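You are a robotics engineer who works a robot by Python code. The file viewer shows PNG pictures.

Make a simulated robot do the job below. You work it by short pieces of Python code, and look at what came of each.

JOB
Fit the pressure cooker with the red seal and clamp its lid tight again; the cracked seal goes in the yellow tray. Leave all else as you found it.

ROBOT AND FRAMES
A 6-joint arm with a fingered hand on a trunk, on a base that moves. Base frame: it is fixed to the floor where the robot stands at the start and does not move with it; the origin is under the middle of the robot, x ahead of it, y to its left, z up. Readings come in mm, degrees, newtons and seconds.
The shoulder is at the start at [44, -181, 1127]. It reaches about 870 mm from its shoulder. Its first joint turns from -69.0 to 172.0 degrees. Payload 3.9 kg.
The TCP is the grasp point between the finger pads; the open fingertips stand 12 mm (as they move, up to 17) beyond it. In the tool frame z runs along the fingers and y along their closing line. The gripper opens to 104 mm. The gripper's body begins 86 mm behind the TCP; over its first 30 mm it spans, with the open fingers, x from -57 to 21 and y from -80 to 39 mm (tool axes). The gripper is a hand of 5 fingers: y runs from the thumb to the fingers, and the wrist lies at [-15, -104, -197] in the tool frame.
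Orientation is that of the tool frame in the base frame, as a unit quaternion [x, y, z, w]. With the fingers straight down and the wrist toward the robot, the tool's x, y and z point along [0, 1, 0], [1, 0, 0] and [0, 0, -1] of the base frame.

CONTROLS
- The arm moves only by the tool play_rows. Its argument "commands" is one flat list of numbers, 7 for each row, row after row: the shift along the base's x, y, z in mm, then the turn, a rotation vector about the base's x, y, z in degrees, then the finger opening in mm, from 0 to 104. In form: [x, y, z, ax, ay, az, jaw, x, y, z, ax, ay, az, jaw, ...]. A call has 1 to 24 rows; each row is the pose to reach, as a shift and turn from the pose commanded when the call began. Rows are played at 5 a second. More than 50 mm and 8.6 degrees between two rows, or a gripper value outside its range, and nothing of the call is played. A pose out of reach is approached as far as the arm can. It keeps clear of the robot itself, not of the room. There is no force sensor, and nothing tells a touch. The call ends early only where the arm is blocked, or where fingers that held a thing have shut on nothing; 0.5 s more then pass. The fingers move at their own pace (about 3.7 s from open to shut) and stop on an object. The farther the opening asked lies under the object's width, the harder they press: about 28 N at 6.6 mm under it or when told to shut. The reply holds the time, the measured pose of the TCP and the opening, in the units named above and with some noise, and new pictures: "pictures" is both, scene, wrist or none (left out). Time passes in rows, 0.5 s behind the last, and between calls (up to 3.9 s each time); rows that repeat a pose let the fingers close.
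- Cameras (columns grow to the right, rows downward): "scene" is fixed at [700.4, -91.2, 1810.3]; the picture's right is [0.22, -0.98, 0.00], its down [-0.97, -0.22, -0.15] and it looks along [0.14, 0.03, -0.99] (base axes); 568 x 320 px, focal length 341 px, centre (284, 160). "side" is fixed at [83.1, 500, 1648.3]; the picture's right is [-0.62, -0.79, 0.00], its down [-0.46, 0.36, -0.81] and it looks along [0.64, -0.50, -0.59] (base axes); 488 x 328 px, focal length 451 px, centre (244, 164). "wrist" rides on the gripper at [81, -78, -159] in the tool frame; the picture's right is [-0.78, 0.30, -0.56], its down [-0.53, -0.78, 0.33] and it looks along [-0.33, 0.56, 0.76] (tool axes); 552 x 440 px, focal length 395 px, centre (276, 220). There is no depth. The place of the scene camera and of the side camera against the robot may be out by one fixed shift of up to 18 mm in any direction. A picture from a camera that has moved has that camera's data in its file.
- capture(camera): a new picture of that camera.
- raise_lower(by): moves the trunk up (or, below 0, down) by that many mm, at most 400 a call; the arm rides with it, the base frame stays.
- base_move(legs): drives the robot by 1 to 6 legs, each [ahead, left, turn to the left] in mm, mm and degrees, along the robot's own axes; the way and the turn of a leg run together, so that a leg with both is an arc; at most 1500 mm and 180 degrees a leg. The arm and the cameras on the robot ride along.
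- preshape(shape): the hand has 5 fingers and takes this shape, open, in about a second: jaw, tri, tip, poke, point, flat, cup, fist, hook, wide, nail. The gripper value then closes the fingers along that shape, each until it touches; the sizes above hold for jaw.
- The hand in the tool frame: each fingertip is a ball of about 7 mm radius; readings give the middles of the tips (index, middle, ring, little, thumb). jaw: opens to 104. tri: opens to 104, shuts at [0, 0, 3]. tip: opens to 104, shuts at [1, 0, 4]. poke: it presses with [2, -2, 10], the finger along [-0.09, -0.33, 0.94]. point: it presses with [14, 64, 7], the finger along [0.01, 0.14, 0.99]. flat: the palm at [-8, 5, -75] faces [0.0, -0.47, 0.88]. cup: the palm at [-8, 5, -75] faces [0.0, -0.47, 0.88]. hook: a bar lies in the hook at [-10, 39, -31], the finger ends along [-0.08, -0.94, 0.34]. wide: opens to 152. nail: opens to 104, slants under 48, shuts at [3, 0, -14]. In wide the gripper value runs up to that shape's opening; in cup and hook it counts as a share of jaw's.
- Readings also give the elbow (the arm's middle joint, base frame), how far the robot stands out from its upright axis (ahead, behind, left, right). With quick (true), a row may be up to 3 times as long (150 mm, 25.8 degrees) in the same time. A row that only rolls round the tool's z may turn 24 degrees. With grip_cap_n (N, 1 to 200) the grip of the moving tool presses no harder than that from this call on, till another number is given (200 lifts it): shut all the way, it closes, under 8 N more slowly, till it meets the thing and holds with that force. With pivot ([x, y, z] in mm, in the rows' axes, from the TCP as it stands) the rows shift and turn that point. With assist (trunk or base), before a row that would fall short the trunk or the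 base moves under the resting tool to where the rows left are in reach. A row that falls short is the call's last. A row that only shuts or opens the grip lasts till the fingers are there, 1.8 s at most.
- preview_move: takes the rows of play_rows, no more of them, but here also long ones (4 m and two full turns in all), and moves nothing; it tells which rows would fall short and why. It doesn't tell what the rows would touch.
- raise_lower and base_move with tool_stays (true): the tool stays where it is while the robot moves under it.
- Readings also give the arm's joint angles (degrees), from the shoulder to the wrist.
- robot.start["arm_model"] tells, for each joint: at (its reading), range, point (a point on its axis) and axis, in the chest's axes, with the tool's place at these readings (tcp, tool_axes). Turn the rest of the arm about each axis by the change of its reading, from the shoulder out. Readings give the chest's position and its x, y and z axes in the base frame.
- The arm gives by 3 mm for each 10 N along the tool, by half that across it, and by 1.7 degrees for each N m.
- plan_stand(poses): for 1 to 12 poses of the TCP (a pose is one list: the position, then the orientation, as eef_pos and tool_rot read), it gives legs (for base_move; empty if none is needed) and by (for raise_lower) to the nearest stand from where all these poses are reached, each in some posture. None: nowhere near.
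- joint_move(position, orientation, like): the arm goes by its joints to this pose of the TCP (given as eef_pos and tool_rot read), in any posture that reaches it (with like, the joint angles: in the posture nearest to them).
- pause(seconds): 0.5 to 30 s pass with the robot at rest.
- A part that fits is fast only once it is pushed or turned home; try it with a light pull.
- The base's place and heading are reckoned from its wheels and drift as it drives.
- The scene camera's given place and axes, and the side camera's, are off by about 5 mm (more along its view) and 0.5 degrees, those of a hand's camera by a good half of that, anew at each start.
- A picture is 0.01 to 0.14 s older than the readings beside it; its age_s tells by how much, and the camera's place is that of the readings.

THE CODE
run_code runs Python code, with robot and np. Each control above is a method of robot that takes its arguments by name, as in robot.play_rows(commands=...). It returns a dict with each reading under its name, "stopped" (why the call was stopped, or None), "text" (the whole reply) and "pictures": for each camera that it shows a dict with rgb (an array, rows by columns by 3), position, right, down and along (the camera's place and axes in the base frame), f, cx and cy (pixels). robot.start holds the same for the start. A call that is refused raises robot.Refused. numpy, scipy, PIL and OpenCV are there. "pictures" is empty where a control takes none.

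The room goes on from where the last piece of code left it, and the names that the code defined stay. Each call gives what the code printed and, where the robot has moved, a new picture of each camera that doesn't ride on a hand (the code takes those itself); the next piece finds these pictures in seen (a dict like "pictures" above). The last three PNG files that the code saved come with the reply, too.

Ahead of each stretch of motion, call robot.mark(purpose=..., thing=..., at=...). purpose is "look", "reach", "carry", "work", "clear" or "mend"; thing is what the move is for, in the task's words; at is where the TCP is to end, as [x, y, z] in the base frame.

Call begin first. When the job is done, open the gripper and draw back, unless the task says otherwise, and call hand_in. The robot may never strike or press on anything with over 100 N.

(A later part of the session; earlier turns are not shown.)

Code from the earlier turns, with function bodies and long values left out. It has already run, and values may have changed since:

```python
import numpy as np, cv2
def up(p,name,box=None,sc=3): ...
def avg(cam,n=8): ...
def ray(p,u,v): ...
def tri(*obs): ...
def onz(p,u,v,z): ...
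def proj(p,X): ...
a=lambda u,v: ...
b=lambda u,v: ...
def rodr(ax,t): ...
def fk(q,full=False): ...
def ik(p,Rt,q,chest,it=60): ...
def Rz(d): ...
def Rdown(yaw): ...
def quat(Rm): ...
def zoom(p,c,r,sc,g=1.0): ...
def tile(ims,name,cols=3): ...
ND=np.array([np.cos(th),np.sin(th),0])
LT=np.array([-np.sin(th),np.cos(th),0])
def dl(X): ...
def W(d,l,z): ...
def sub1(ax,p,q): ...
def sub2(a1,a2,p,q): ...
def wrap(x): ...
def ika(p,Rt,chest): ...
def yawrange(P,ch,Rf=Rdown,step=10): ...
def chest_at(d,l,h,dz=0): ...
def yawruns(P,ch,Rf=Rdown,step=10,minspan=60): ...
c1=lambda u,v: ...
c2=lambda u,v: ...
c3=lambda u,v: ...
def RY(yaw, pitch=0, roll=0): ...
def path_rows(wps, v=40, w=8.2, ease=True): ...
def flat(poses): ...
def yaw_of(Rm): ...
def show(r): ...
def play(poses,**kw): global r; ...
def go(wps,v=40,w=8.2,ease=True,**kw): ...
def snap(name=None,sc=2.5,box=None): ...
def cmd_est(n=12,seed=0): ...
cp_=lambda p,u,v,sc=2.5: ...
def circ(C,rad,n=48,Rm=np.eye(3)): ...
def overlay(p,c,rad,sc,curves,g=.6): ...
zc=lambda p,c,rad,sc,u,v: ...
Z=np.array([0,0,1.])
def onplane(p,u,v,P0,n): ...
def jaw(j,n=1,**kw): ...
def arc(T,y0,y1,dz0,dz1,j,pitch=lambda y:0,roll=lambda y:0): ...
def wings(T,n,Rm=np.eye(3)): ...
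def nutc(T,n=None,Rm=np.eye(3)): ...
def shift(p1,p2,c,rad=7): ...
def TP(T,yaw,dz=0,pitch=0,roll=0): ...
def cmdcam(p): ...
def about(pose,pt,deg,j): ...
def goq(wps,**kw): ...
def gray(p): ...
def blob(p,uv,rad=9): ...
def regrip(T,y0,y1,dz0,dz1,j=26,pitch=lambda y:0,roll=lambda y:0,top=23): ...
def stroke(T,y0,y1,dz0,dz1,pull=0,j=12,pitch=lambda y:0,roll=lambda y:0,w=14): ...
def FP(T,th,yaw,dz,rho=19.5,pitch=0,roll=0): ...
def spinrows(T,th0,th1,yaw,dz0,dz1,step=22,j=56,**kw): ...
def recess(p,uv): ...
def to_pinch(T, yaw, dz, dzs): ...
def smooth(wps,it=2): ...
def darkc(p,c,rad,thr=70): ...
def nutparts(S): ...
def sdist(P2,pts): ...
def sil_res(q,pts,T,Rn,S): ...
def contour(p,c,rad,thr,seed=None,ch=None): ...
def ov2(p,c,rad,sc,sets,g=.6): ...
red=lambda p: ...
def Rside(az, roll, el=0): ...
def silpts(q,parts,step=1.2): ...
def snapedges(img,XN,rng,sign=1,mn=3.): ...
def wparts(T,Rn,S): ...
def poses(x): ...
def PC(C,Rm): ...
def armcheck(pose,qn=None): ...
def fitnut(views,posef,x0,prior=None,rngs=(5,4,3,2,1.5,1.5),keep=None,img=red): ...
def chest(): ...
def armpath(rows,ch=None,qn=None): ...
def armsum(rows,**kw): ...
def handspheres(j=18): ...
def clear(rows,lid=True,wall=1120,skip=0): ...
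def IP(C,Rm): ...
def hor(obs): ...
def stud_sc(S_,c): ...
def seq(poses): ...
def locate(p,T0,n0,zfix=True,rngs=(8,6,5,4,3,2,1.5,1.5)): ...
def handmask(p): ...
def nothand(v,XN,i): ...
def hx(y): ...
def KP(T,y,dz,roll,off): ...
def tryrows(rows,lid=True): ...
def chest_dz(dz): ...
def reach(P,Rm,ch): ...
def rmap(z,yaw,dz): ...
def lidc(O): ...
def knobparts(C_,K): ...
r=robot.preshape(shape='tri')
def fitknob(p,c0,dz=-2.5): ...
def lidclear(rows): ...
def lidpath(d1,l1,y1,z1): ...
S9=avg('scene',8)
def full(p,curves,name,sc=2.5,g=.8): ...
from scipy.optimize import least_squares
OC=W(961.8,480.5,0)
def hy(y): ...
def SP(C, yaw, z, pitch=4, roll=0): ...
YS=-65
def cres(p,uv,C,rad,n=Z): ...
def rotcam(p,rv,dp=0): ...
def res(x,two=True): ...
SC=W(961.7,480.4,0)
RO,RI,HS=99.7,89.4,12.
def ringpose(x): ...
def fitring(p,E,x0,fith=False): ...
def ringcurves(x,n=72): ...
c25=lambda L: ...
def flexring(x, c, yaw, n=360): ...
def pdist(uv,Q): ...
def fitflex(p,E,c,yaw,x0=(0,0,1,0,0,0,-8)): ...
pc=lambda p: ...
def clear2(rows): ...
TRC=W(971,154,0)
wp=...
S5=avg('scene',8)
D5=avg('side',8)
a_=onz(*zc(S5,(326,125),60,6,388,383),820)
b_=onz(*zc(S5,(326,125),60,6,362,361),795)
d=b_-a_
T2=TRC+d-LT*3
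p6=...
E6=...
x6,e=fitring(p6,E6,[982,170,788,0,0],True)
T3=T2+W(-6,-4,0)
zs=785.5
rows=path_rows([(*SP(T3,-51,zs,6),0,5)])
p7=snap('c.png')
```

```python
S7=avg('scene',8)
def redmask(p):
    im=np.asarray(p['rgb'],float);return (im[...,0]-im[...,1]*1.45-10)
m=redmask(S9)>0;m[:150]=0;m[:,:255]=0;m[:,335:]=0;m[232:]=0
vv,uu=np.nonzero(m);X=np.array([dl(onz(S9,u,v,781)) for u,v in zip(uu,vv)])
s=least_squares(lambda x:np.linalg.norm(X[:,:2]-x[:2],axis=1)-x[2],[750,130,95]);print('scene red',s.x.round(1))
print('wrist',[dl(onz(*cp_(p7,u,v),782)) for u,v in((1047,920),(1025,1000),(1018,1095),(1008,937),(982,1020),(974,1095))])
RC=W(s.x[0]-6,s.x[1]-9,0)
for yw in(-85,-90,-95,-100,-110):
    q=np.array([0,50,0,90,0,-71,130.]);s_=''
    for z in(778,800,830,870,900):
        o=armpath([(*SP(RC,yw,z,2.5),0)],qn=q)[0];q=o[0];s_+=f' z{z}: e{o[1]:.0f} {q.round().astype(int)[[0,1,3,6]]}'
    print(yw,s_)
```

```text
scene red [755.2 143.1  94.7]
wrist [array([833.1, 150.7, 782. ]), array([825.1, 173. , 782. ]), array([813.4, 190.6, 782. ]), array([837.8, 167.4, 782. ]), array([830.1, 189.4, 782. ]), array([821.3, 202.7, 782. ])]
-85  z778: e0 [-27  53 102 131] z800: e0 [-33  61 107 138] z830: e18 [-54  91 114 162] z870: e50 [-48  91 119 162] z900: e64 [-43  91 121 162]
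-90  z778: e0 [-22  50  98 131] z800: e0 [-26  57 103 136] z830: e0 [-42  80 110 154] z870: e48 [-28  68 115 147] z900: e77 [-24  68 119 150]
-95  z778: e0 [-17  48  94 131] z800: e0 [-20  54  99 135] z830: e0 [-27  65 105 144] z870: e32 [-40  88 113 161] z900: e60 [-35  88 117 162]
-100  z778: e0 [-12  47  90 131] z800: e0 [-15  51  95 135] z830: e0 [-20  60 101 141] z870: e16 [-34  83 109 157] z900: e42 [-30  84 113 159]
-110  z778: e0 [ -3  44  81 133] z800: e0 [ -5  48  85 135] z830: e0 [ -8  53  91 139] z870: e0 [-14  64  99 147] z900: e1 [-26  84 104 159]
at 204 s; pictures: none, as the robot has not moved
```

```python
RC=W(747,132,0);YR=-106
robot.mark(purpose='reach',thing='red seal',at=SP(RC,YR,778.5)[0].tolist())
p0,_=SP(T3,-51,822,6)
wp=[(p0-LT*3,RY(-52,6),20,16),(W(880,222,835),RY(-70,4),24,30),(W(810,220,832),RY(-97,3),24,30),(*SP(RC,YR,818,2.5),24,20),(*SP(RC,YR,799,2.5),24,14)]
rows=path_rows(smooth(wp));tryrows(rows,False);print(clear2(rows[1:]))
play(rows);print(r['fingertips'])
p=snap();full(p,[circ(RC+Z*782,RO,72),circ(RC+Z*782,RI,72),circ(RC+Z*771,RO,72)],'c.png')
S=avg('scene',8);tile([zoom(S,(229,54),48,7,.8),zoom(S9,(229,54),48,7,.8)],'a.png',2)
```

```text
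12 {'pot': (30, 27), 'wall': (170, 27), 'floor': (11, 5), 'lugs': (24, 27)} maxerr 0.0 q [-10, 49, 0, 90, 22, -108, 135] elbow [ 494.  248. 1045.] fore [757. 380. 967.] wrist [790. 336. 995.] minq5 68 dq [2. 2. 0. 4. 4. 7. 7.] q2max 53.0 every row is in reach
fingertips at the last pose, as now be
{'pot': (50, 27), 'stud': (31, 27), 'lug': (59, 27), 'tray': (21, 6), 'wall': (169, 27), 'lid': (82, 7)}
t 206.5 stopped None cmd [773.1 223.1 802.2] yaw -106.0 err [ 0.1 -0.5  1.7] [-0.3 -0.1 -0.5] open 24.2
   q [-10.9, 50.4, 0.0, 91.3, 23.5, -108.5, 137.2] elbow [ 491.6  247.  1051.7] trunk [-366.0, 91.0] tips [8.2, 19.2, 4.3] [0.3, -19.2, 3.2]
[[8.2, 19.2, 4.3], [-8.3, 19.0, 4.2], [-25.0, -6.8, -54.8], [-37.0, -8.0, -61.5], [0.3, -19.2, 3.2]]
pic 77 cam in cmd tool [  81.8  -76.1 -160. ] [-0.3367  0.5552  0.7604] [-0.7805  0.2871 -0.5552]
at 206 s; pictures: scene, side, c.png, a.png
```

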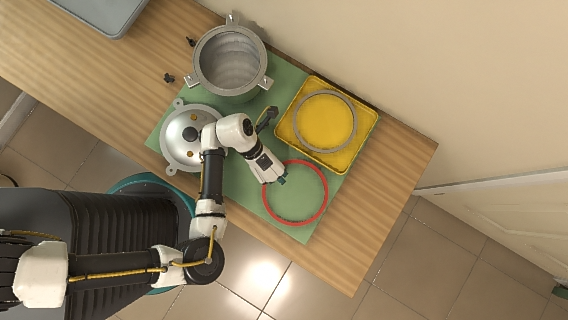

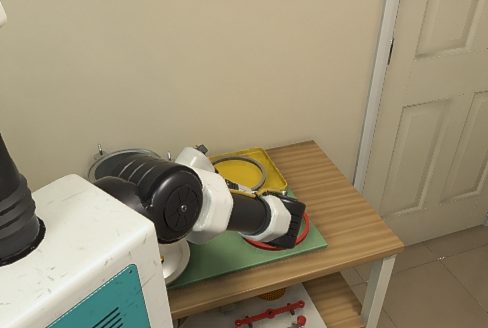

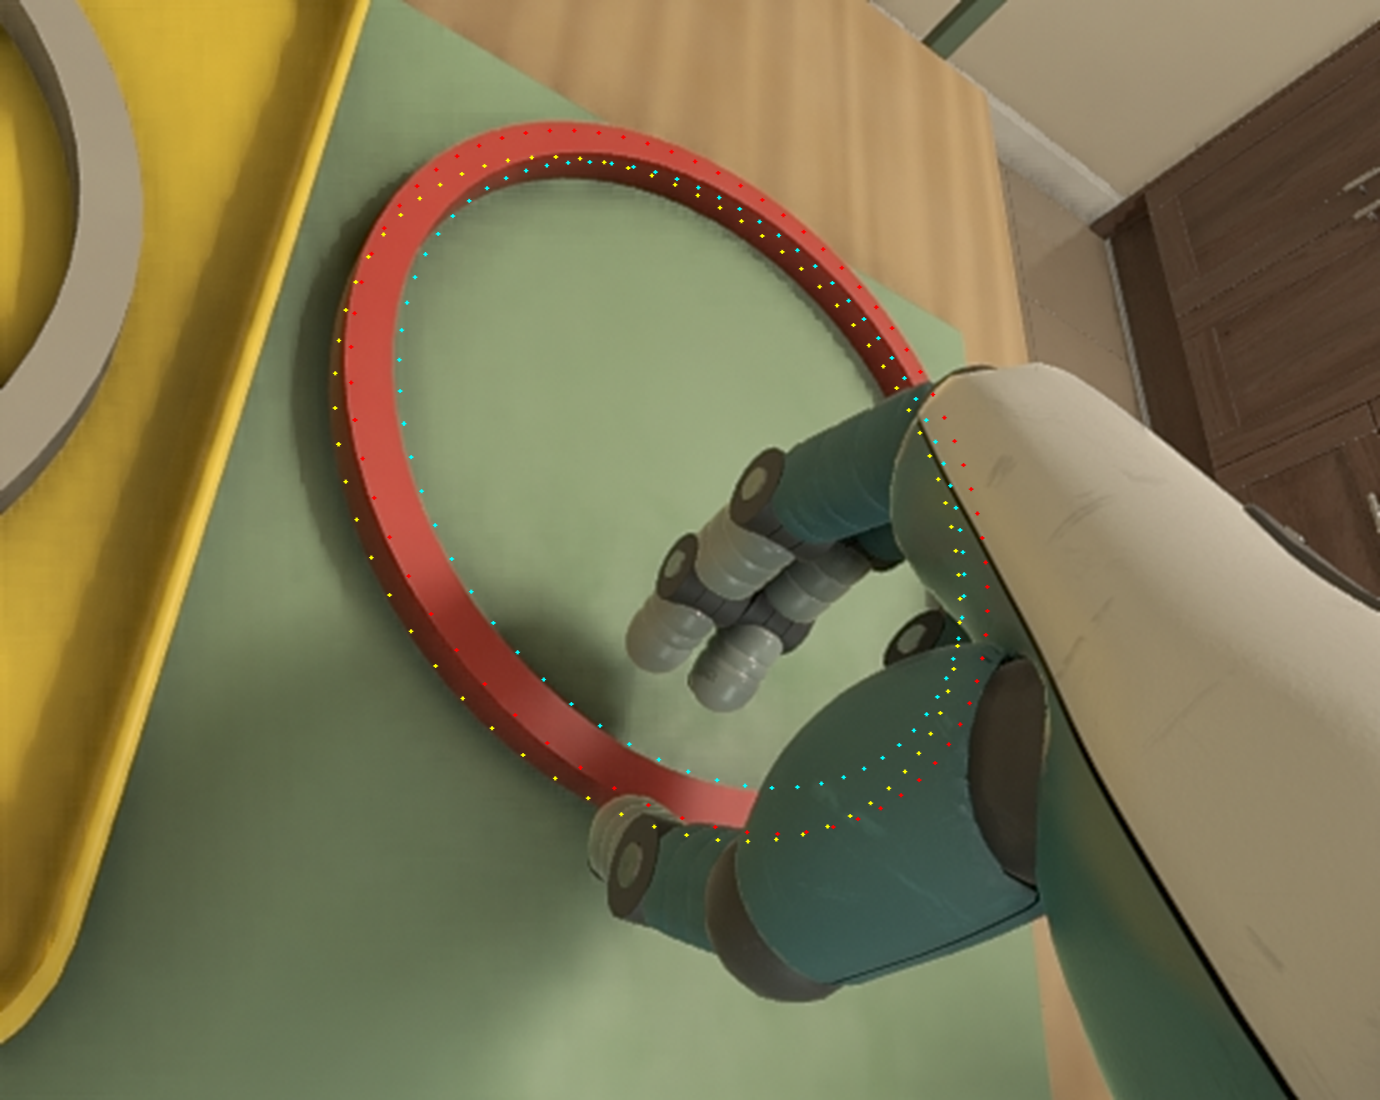

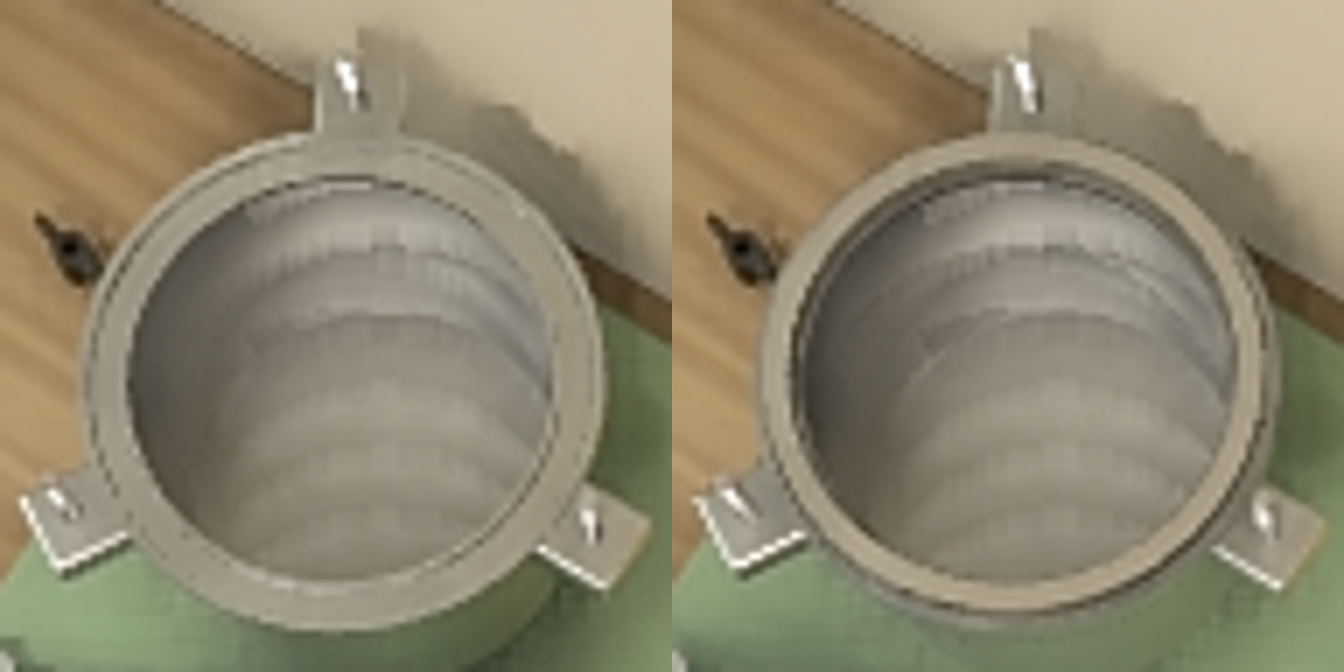

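```python
HS=11.
def rededges(p,sc=4):
    im=np.asarray(p['rgb'],float);m=(im[...,0]-1.3*im[...,1])/(im[...,0]+im[...,1]+20)
    m=cv2.resize(m,None,fx=sc,fy=sc,interpolation=cv2.INTER_CUBIC)
    cs,_=cv2.findContours((m>0.08).astype(np.uint8),cv2.RETR_LIST,cv2.CHAIN_APPROX_NONE)
    P=np.concatenate([c[:,0] for c in cs if len(c)>300]).astype(float);return (P[::12]+.5)/sc-.5
def lumsnap(p,curve,rng=2.5,thr=6):
    uv=proj(p,curve);t=np.gradient(uv,axis=0);n=np.c_[-t[:,1],t[:,0]];n/=np.linalg.norm(n,axis=1)[:,None]
    ss=np.arange(-rng-.5,rng+.51,.125);im=np.asarray(p['rgb'],np.float32)
    Q=uv[:,None]+ss[None,:,None]*n[:,None];V=cv2.remap(im,Q[...,0].astype(np.float32),Q[...,1].astype(np.float32),cv2.INTER_CUBIC)
    G=np.linalg.norm(V[:,8:]-V[:,:-8],axis=2);i=G.argmax(1);o=ss[4:-4][i]
    return uv+n*o[:,None],o,G.max(1)
ER=dict(so=c25([(560,121),(470,137),(400,187),(350,280),(343,370),(375,520),(450,655),(530,735),(600,783),(660,138),(770,200),(860,285),(925,372)]),si=c25([(570,152),(490,175),(425,235),(395,320),(400,440),(450,570),(530,675),(620,745),(720,787),(660,170),(760,222),(860,312)]),bi=c25([(570,178),(660,194),(760,250),(850,340)]),bo=c25([(331,380),(355,520),(430,655),(520,750)]))
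xr,e=fitring(p,ER,[747,132,782,0,0],True);print(xr.round(1),e)
def refine(p,E,x):
    E2={}
    for k,cv in zip(['so','si','bo','bi'],ringcurves(x,720)):
        uv=proj(p,cv);s,o,g=lumsnap(p,cv,2);idx=[np.linalg.norm(uv-q,axis=1).argmin() for q in E[k]];E2[k]=[s[(i+d)%720] for i in idx for d in(-2,0,2)]
    return E2
ER2=refine(p,ER,xr);xr,e=fitring(p,ER2,xr[:5],True);print(xr.round(1),e)
xr2,e=fitring(cmdcam(p),ER2,xr[:5],True);print(xr2.round(1),e)
full(p,ringcurves(xr),'c.png')
```

```text
[ 7.497e+02  1.341e+02  7.851e+02  2.000e-01 -5.000e-01  8.800e+00] 0.7578558516142551
[ 7.492e+02  1.336e+02  7.852e+02 -1.000e-01 -3.000e-01  1.090e+01] 0.5205047257530102
[ 7.493e+02  1.348e+02  7.844e+02  0.000e+00 -1.000e-01  1.090e+01] 0.5181149556585198
at 206 s; pictures: c.png
```

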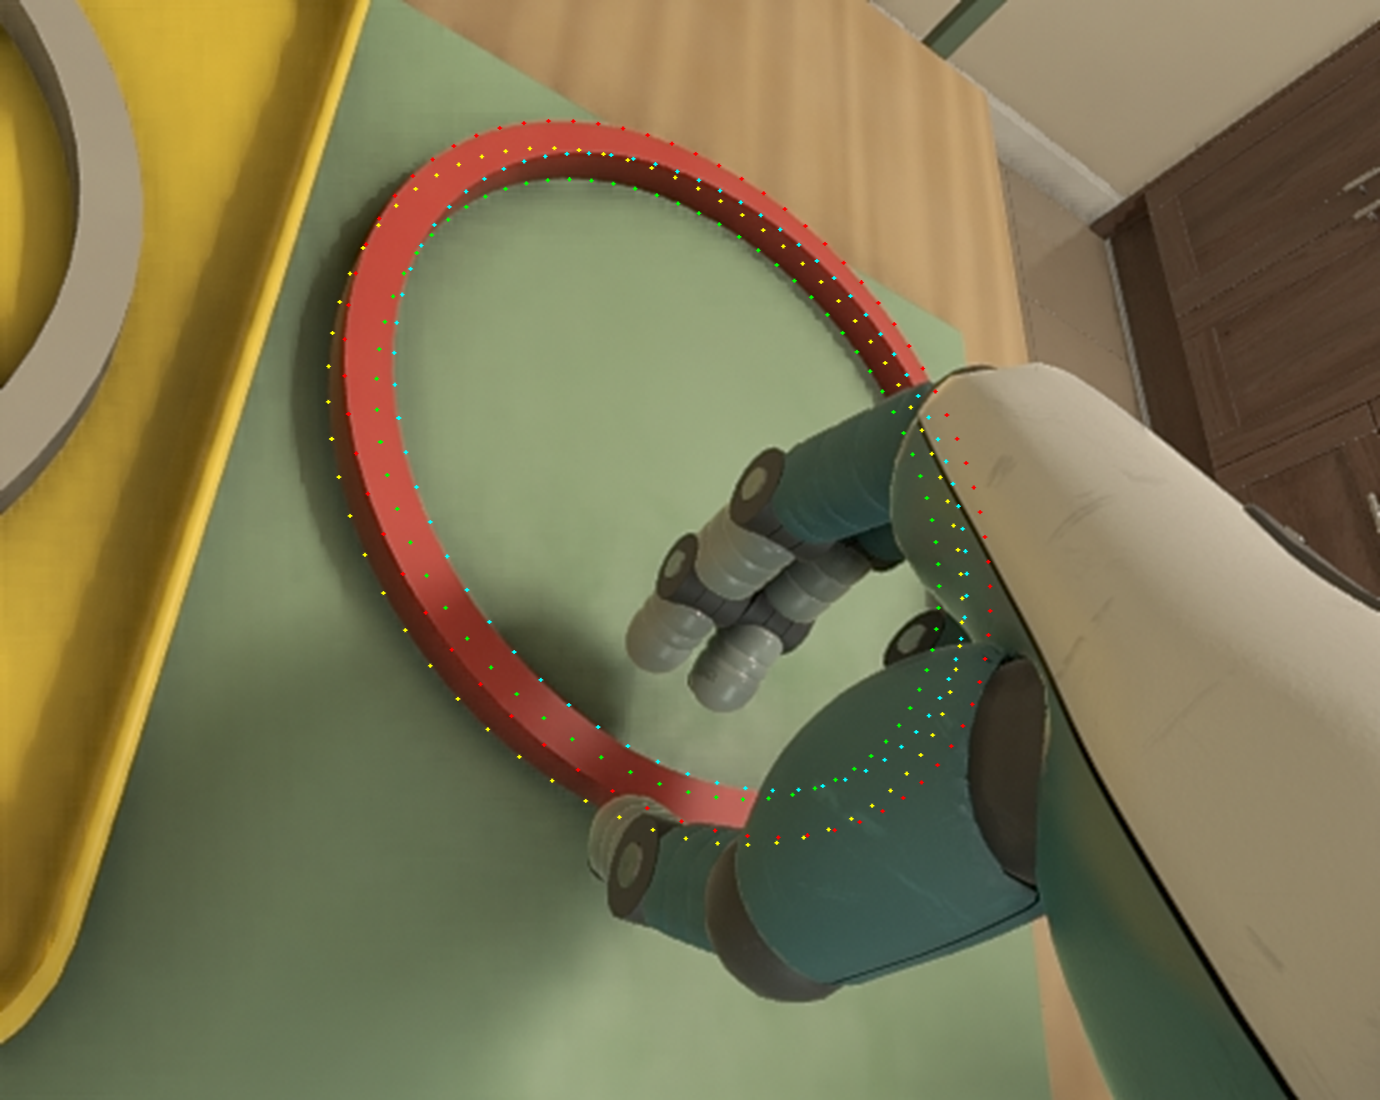

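```python
RC=W(748.5,133.8,0)
go([(*SP(RC,YR,788,2.5),16,9),(*SP(RC,YR,780.0,2.5),16,5)]);print(r['fingertips'])
p1=snap()
jaw(0,3,grip_cap_n=200);print(r['fingertips'])
pR0=snap('c.png')
tile([zoom(p1,(260,290),70,5,.8),zoom(pR0,(260,290),70,5,.8)],'b.png',2)
```

```text
t 207.7 stopped None cmd [774.6 224.9 783.2] yaw -106.0 err [-0.2 -0.6  2.1] [-0.3 -0.1 -0.5] open 15.9
   q [-8.4, 46.6, 0.0, 87.3, 18.8, -106.9, 134.5] elbow [ 489.1  262.  1035.2] trunk [-366.0, 91.0] tips [9.4, 14.9, 4.6] [0.1, -12.8, 2.2]
[[9.4, 14.9, 4.6], [-8.9, 15.7, 3.6], [-25.0, -6.8, -54.8], [-36.7, -7.4, -60.8], [0.1, -12.8, 2.2]]
pic 78 cam in cmd tool [  81.2  -77.8 -162.7] [-0.3332  0.5564  0.7612] [-0.7818  0.2881 -0.5529]
t 209.3 stopped None cmd [774.6 224.9 783.2] yaw -106.0 err [-0.4 -0.8  2.5] [-0.2 -0.  -0.5] open 3.7
   q [-8.4, 46.5, 0.0, 87.3, 18.8, -106.9, 134.5] elbow [ 492.1  260.8 1033.5] trunk [-366.0, 91.0] tips [9.2, 9.7, 4.2] [1.1, -8.1, 2.1]
[[9.2, 9.7, 4.2], [-5.0, 9.4, 2.9], [-25.5, -7.1, -61.7], [-35.4, -7.9, -68.5], [1.1, -8.1, 2.1]]
pic 79 cam in cmd tool [  81.   -76.9 -162.1] [-0.3354  0.5541  0.7619] [-0.7806  0.2894 -0.554 ]
at 209 s; pictures: scene, side, c.png, b.png
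```

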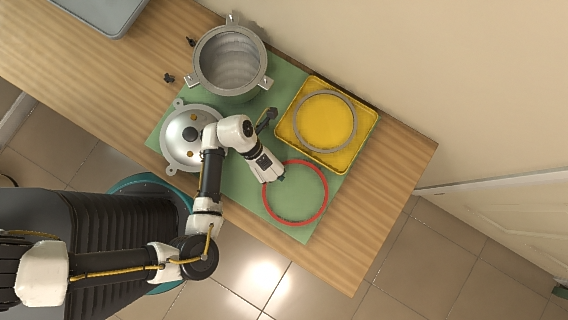

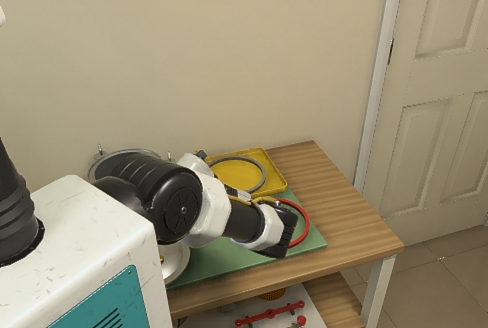

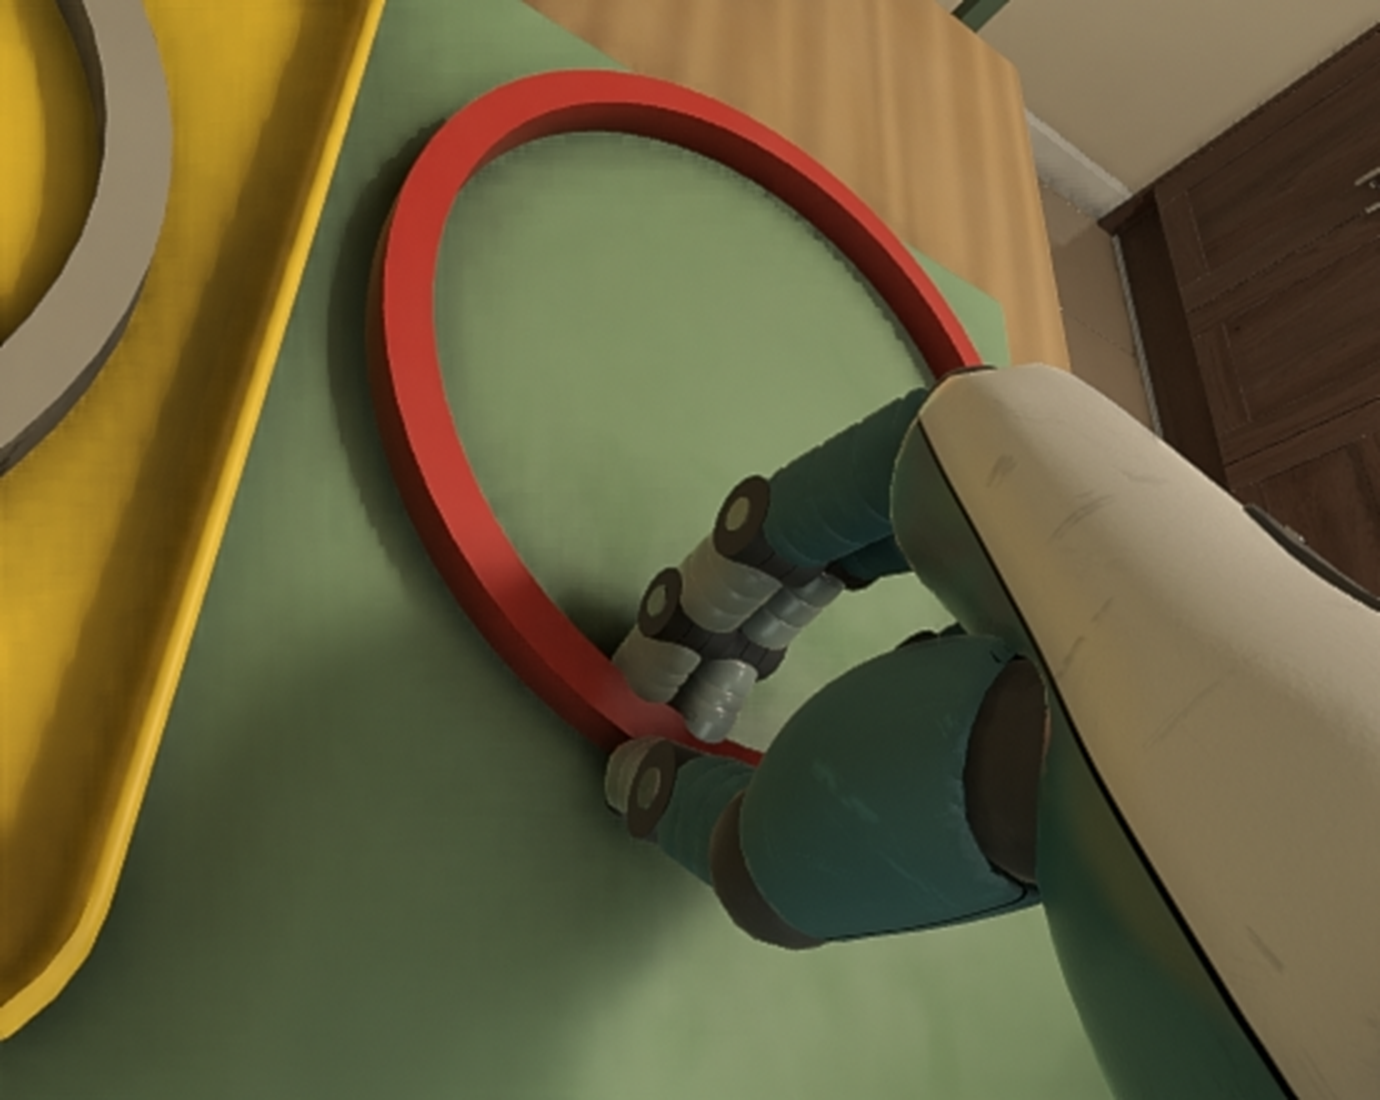

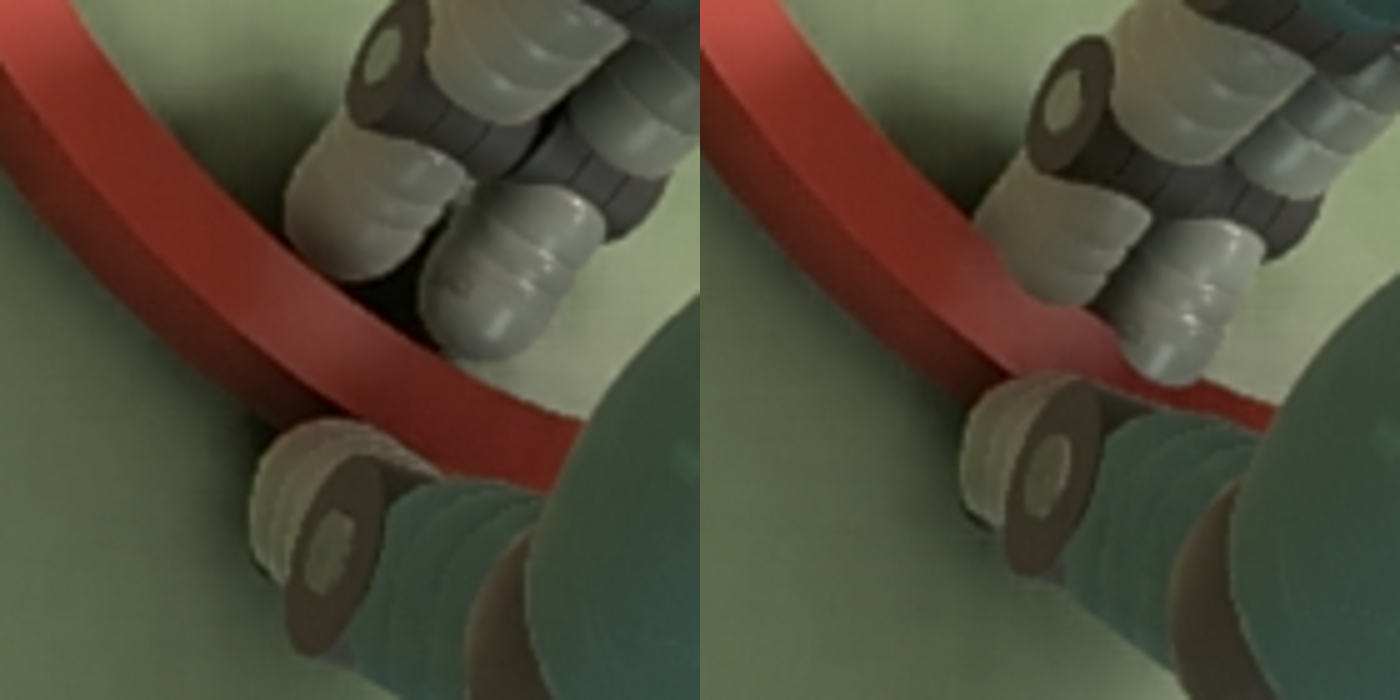

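```python
robot.mark(purpose='carry',thing='red seal',at=SP(SC,YS,905)[0].tolist())
wpa=[(*SP(RC,YR,805,7),0,9),(*SP(RC+W(8,0,0),YR,845,13),0,14),(*SP(W(860,150,0),-97,890,13),0,26),(*SP(W(945,185,0),-80,975,13),0,28)]
wpb=[(*SP(W(972,300,0),-69,990,13),0,28),(*SP(W(965,470,0),YS,990,13),0,28),(*SP(SC,YS,965,13),0,14)]
rows=path_rows(smooth(wpa+wpb));tryrows(rows,False);print(clear2(rows))
o=armpath(rows);print(np.array([v[0] for v in o]).min(0).round(),np.array([v[0] for v in o]).max(0).round())
print([dl(x[0]).round().tolist() for x in rows[:12]])
```

```text
27 {'pot': (52, 5), 'wall': (108, 27), 'floor': (3, 5), 'lugs': (59, 5)} maxerr 16.6 q [42, 2, 0, 67, -50, -105, 80] elbow [ 582.  583. 1029.] fore [ 839.  733. 1090.] wrist [ 846.  693. 1137.] minq5 105 dq [5. 4. 0. 4. 5. 3. 5.] q2max 46.0 would fall short: row 5, 6, 7, 8 (row 5: joint 5 at its end 
{'pot': (57, 5), 'stud': (50, 5), 'lug': (78, 27), 'tray': (66, 7), 'wall': (107, 27), 'lid': (77, 7)}
[  -7.    2.    0.   67.  -50. -115.   74.] [  42.   46.    0.   87.   17. -105.  132.]
[[775.0, 225.0, 788.0], [775.0, 225.0, 796.0], [776.0, 225.0, 810.0], [778.0, 225.0, 823.0], [784.0, 226.0, 839.0], [802.0, 230.0, 856.0], [824.0, 234.0, 869.0], [846.0, 240.0, 882.0], [867.0, 246.0, 898.0], [886.0, 254.0, 917.0], [901.0, 262.0, 938.0], [915.0, 275.0, 958.0]]
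at 209 s; pictures: scene, side
```

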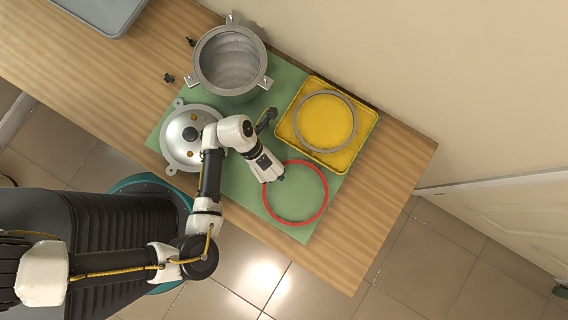

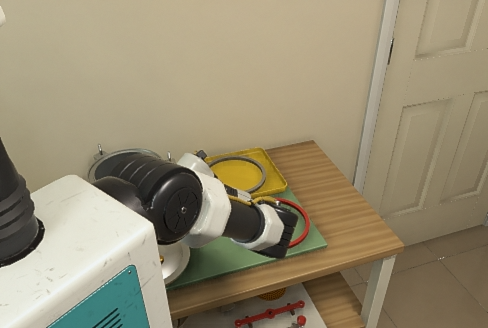

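```python
def mk(y1,y2,y3,p1,rl):
    return [(*SP(RC,YR,805,6),0,9),(*SP(RC+W(14,-2,0),y1,846,p1,rl),0,14),(*SP(W(875,140,0),y2,885,12,rl),0,26),(*SP(W(955,185,0),y3,975,13,rl),0,28)]+wpb
for a_ in[(-102,-88,-72,9,0),(-102,-88,-72,9,3),(-102,-88,-72,9,-3),(-100,-85,-70,10,0)]:
    rows=path_rows(smooth(mk(*a_)));o=armpath(rows);Q=np.array([v[0] for v in o])
    print(a_,len(rows),max(v[1] for v in o).round(1),Q.min(0).round(),Q.max(0).round(),np.abs(np.diff(Q,axis=0)).max(0).round(),robot.preview_move(commands=flat(rows[:24]))['text'][:50])
```

```text
(-102, -88, -72, 9, 0) 27 0.0 [  -7.    2.    0.   67.  -50. -115.   74.] [  42.   49.    0.   91.   17. -105.  133.] [5. 4. 0. 3. 6. 2. 7.] every row is in reach
fingertips at the last pose,
(-102, -88, -72, 9, 3) 27 0.0 [  -8.    2.    0.   67.  -50. -113.   74.] [  42.   49.    0.   93.   17. -105.  133.] [4. 5. 0. 3. 5. 2. 7.] every row is in reach
fingertips at the last pose,
(-102, -88, -72, 9, -3) 27 5.0 [  -7.    2.    0.   67.  -50. -115.   74.] [  42.   48.    0.   89.   17. -105.  133.] [5. 4. 0. 4. 6. 3. 7.] would fall short: row 6 (row 6: joint 5 at its end
(-100, -85, -70, 10, 0) 27 0.0 [  -7.    2.    0.   67.  -50. -114.   74.] [  42.   48.    0.   92.   17. -105.  133.] [4. 4. 0. 3. 5. 2. 7.] every row is in reach
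fingertips at the last pose,
at 209 s; pictures: scene, side
```

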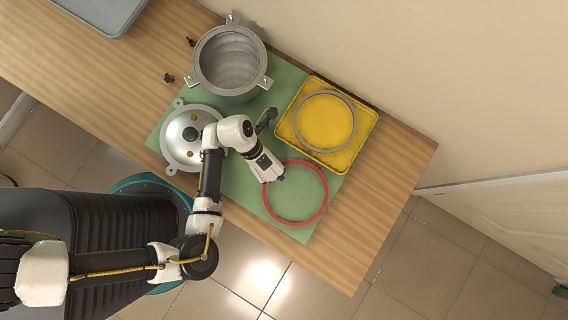

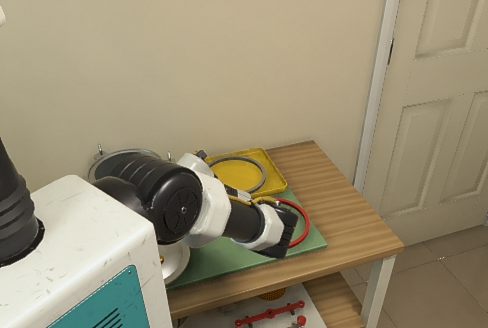

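```python
wps=mk(-101,-86,-71,9.5,1.5)
play(path_rows(smooth([wps[0],(*SP(RC+W(10,-1,0),-102,844,9.5,1.5),0,14)])));print(r['fingertips'])
pR1=snap('c.png');S=avg('scene',6);D=avg('side',6);tile([zoom(S,(300,190),60,6,.8),zoom(D,(273,205),60,6,.8)],'a.png',2)
```

```text
t 211.3 stopped None cmd [778.2 225.9 847.2] yaw -102.0 err [ 1.  -0.1  0.5] [ 0.  -0.1 -0.2] open 4.1
   q [-10.1, 50.6, 0.0, 96.3, 16.1, -115.8, 133.1] elbow [ 497.3  246.5 1053.8] trunk [-366.0, 91.0] tips [9.2, 9.7, 4.2] [1.1, -8.1, 2.1]
[[9.2, 9.7, 4.2], [-7.2, 10.3, 4.3], [-25.2, -4.8, -64.6], [-37.1, -5.3, -70.7], [1.1, -8.1, 2.1]]
pic 80 cam in cmd tool [  80.4  -77.  -158.3] [-0.3351  0.5533  0.7626] [-0.7775  0.2949 -0.5555]
at 211 s; pictures: scene, side, c.png, a.png
```

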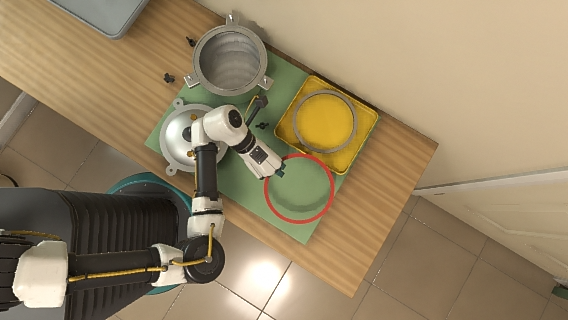

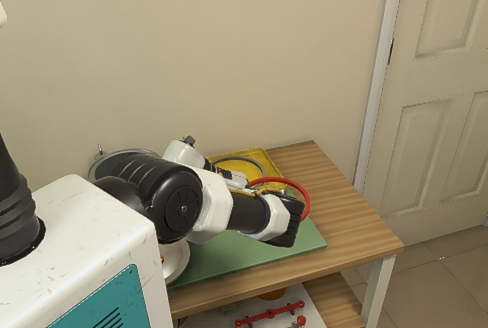

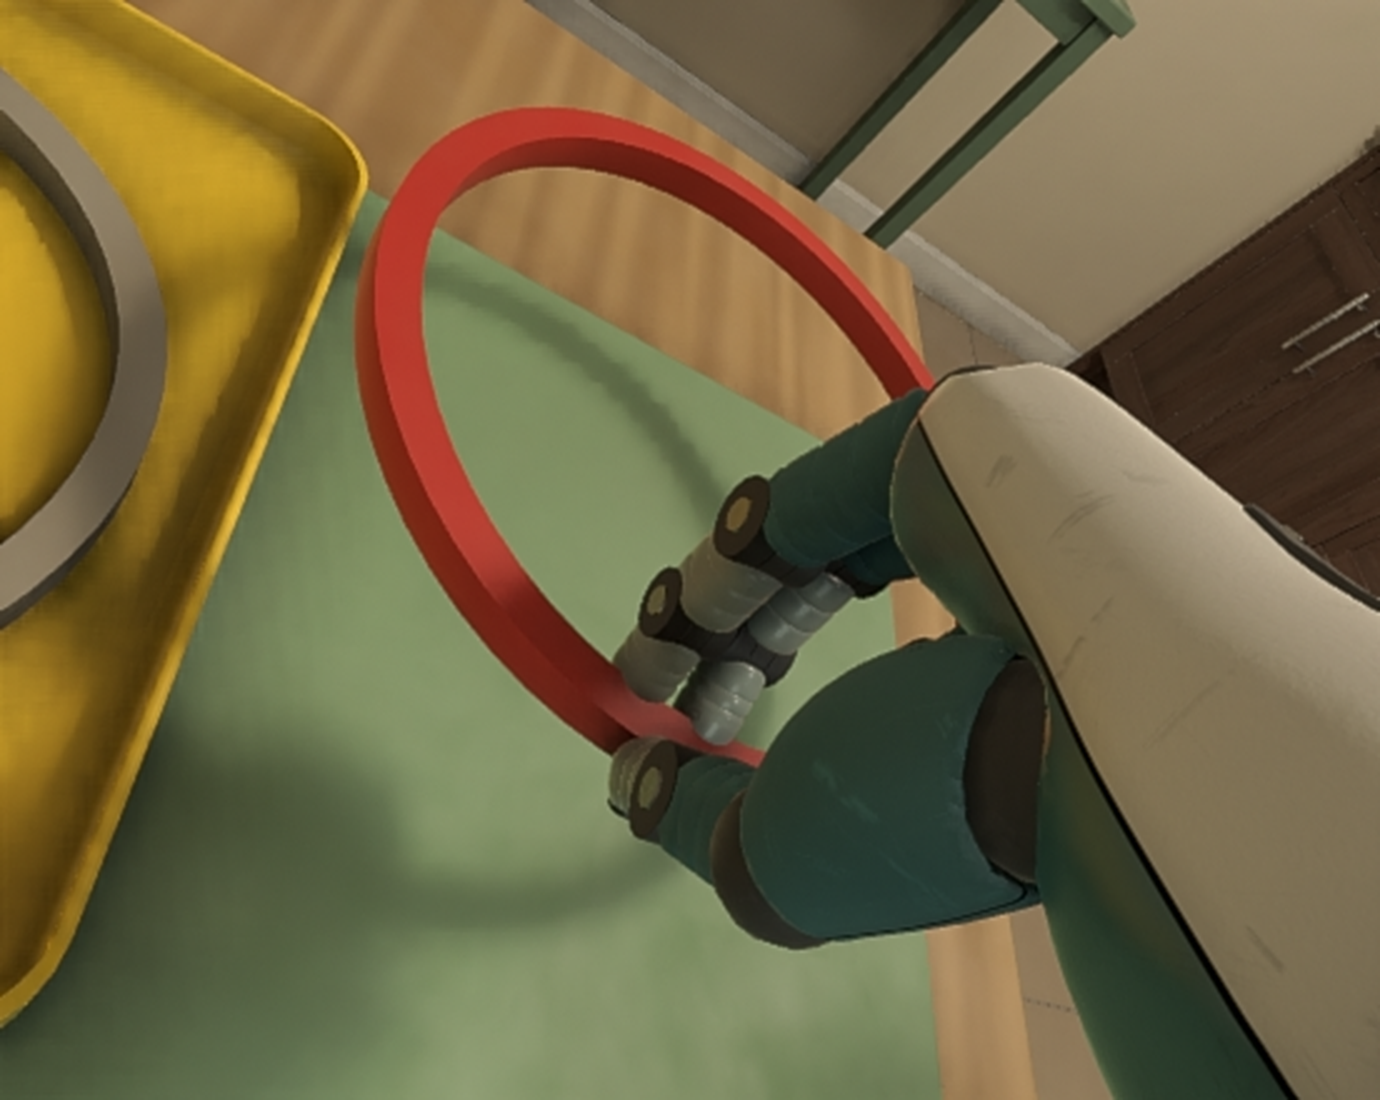

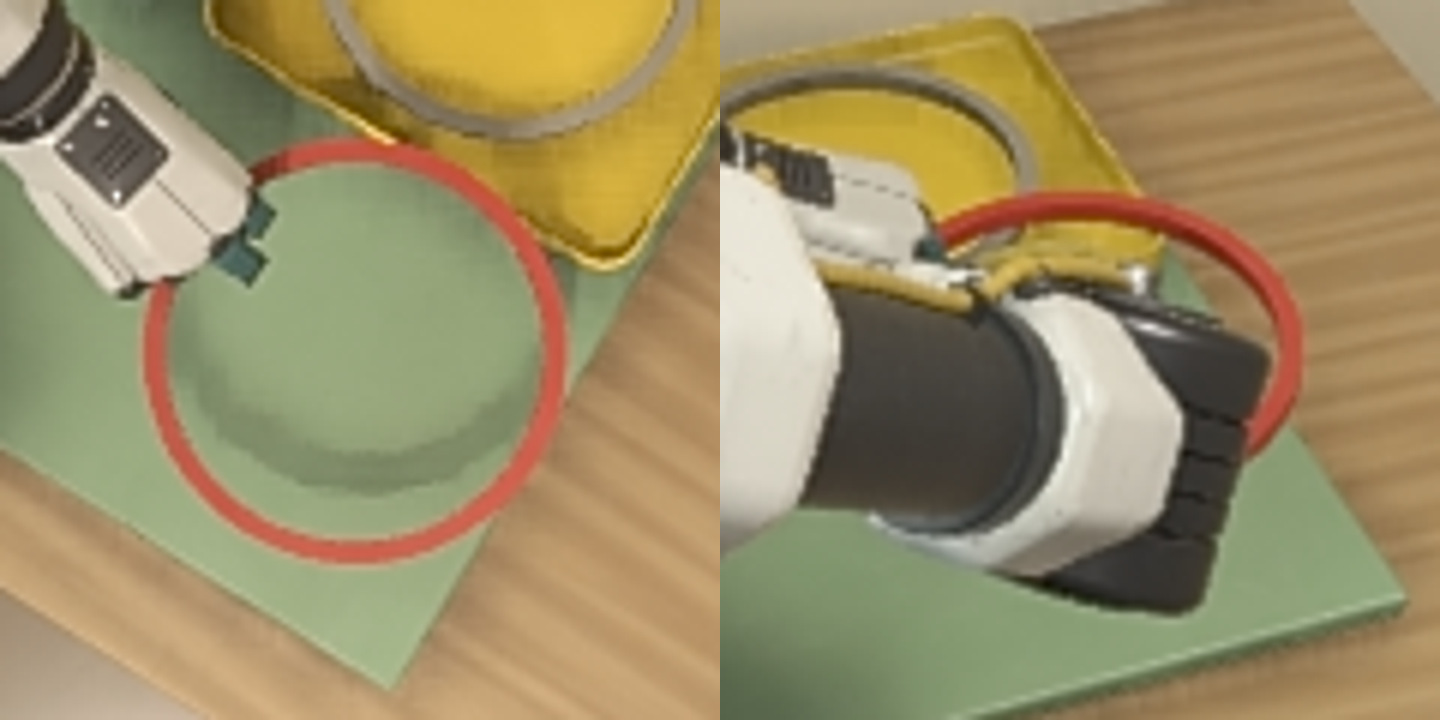

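```python
HANDPOLY=np.array([(930,372),(740,465),(600,650),(595,760),(600,830),(750,1100),(1380,1100),(1380,580),(1050,350)])/2.5
def fitred(p,c,yaw,x0=(0,0,3,0,0,0,-2)):
    P=rededges(p);P=P[[cv2.pointPolygonTest(HANDPOLY.astype(np.float32),(float(u),float(v)),True)<-2 for u,v in P]]
    def f(x):
        cv=flexring(x,c,yaw,180);d=[]
        for k in cv:
            uv=proj(p,k);sg=np.sign(pdist(uv,[uv.mean(0)])[0]);d.append(-sg*pdist(uv,P))
        a=np.minimum(d[0],d[2]);b=np.maximum(d[1],d[3]);return np.r_[np.where(abs(a)<abs(b),a,b),(x[:3]-np.array(x0[:3]))*[1,1,3]]
    s=least_squares(f,x0,loss='soft_l1',f_scale=2);s=least_squares(f,s.x,loss='cauchy',f_scale=1);return s.x,np.median(abs(s.fun))
def ringinfo(p,yaw,x0=(0,0,3,0,0,0,-2),name='c.png',extra=[]):
    x,e=fitred(p,pc(p),yaw,x0);cv=flexring(x,pc(p),yaw,72);print(x.round(1),round(e,2),'bottom z at 0,90,180,270',cv[2][[0,18,36,54],2].round(1),'centre',dl(cv[0][:-1].mean(0)))
    if name:full(p,cv+extra,name)
    return x
ringinfo(pR0,YR,name=None);xx=ringinfo(pR1,-102,name='b.png')
rows=path_rows(smooth([(*SP(W(875,140,0),-86,885,11,1.5),0,26),(*SP(W(955,185,0),-71,970,11,1),0,30),(*SP(W(972,300,0),-68,978,11),0,30),(*SP(W(965,470,0),YS,978,11),0,28),(*SP(SC,YS,940,11),0,14)]))
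tryrows(rows,False);print(clear2(rows))
if flexring(xx,pc(pR1),-102)[2][:,2].min()>815:
    play(rows);print(r['fingertips']);pR2=snap();xx=ringinfo(pR2,YS,extra=[circ(OC+Z*898,101.2,72),circ(OC+Z*898,85.4,72)])
```

```text
[-0.3 -3.   0.6  0.1  0.1  3.6  0. ] 0.28 bottom z at 0,90,180,270 [769.3 773.  773.  772.4] centre [748.4 130.8 782.9]
[-0.  -4.1 -3.3  0.5  1.5  6.   0.6] 0.34 bottom z at 0,90,180,270 [829.2 838.  836.8 832.6] centre [759.2 128.6 845.1]
23 {'pot': (28, 5), 'wall': (126, 27), 'floor': (66, 5), 'lugs': (43, 5)} maxerr 0.0 q [40, 2, 0, 65, -48, -104, 82] elbow [ 578.  577. 1024.] fore [ 839.  728. 1072.] wrist [ 849.  687. 1117.] minq5 104 dq [4. 5. 0. 3. 5. 2. 7.] q2max 49.0 every row is in reach
fingertips at the last pose, as now be
{'pot': (32, 5), 'stud': (44, 0), 'lug': (60, 5), 'tray': (70, 5), 'wall': (125, 27), 'lid': (107, 6)}
t 216.6 stopped None cmd [921.5 566.7 943.1] yaw -65.0 err [1.9 0.  0.1] [-0.   0.1 -0.2] open 3.8
   q [40.0, 2.3, 0.0, 66.5, -48.0, -104.2, 82.1] elbow [ 577.4  579.1 1022.9] trunk [-366.0, 91.0] tips [9.2, 9.7, 4.2] [1.1, -8.1, 2.1]
[[9.2, 9.7, 4.2], [-7.7, 9.0, 3.8], [-24.7, -3.7, -63.9], [-37.1, -5.3, -70.7], [1.1, -8.1, 2.1]]
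pic 81 cam in cmd tool [  81.6  -78.  -156.8] [-0.3379  0.556   0.7594] [-0.7755  0.2927 -0.5593]
[-0.   0.  -0.2 -1.1  0.9  3.7  1.4] 0.27 bottom z at 0,90,180,270 [928.5 934.6 935.7 931.6] centre [960.  479.8 943.6]
at 217 s; pictures: scene, side, b.png, c.png
```

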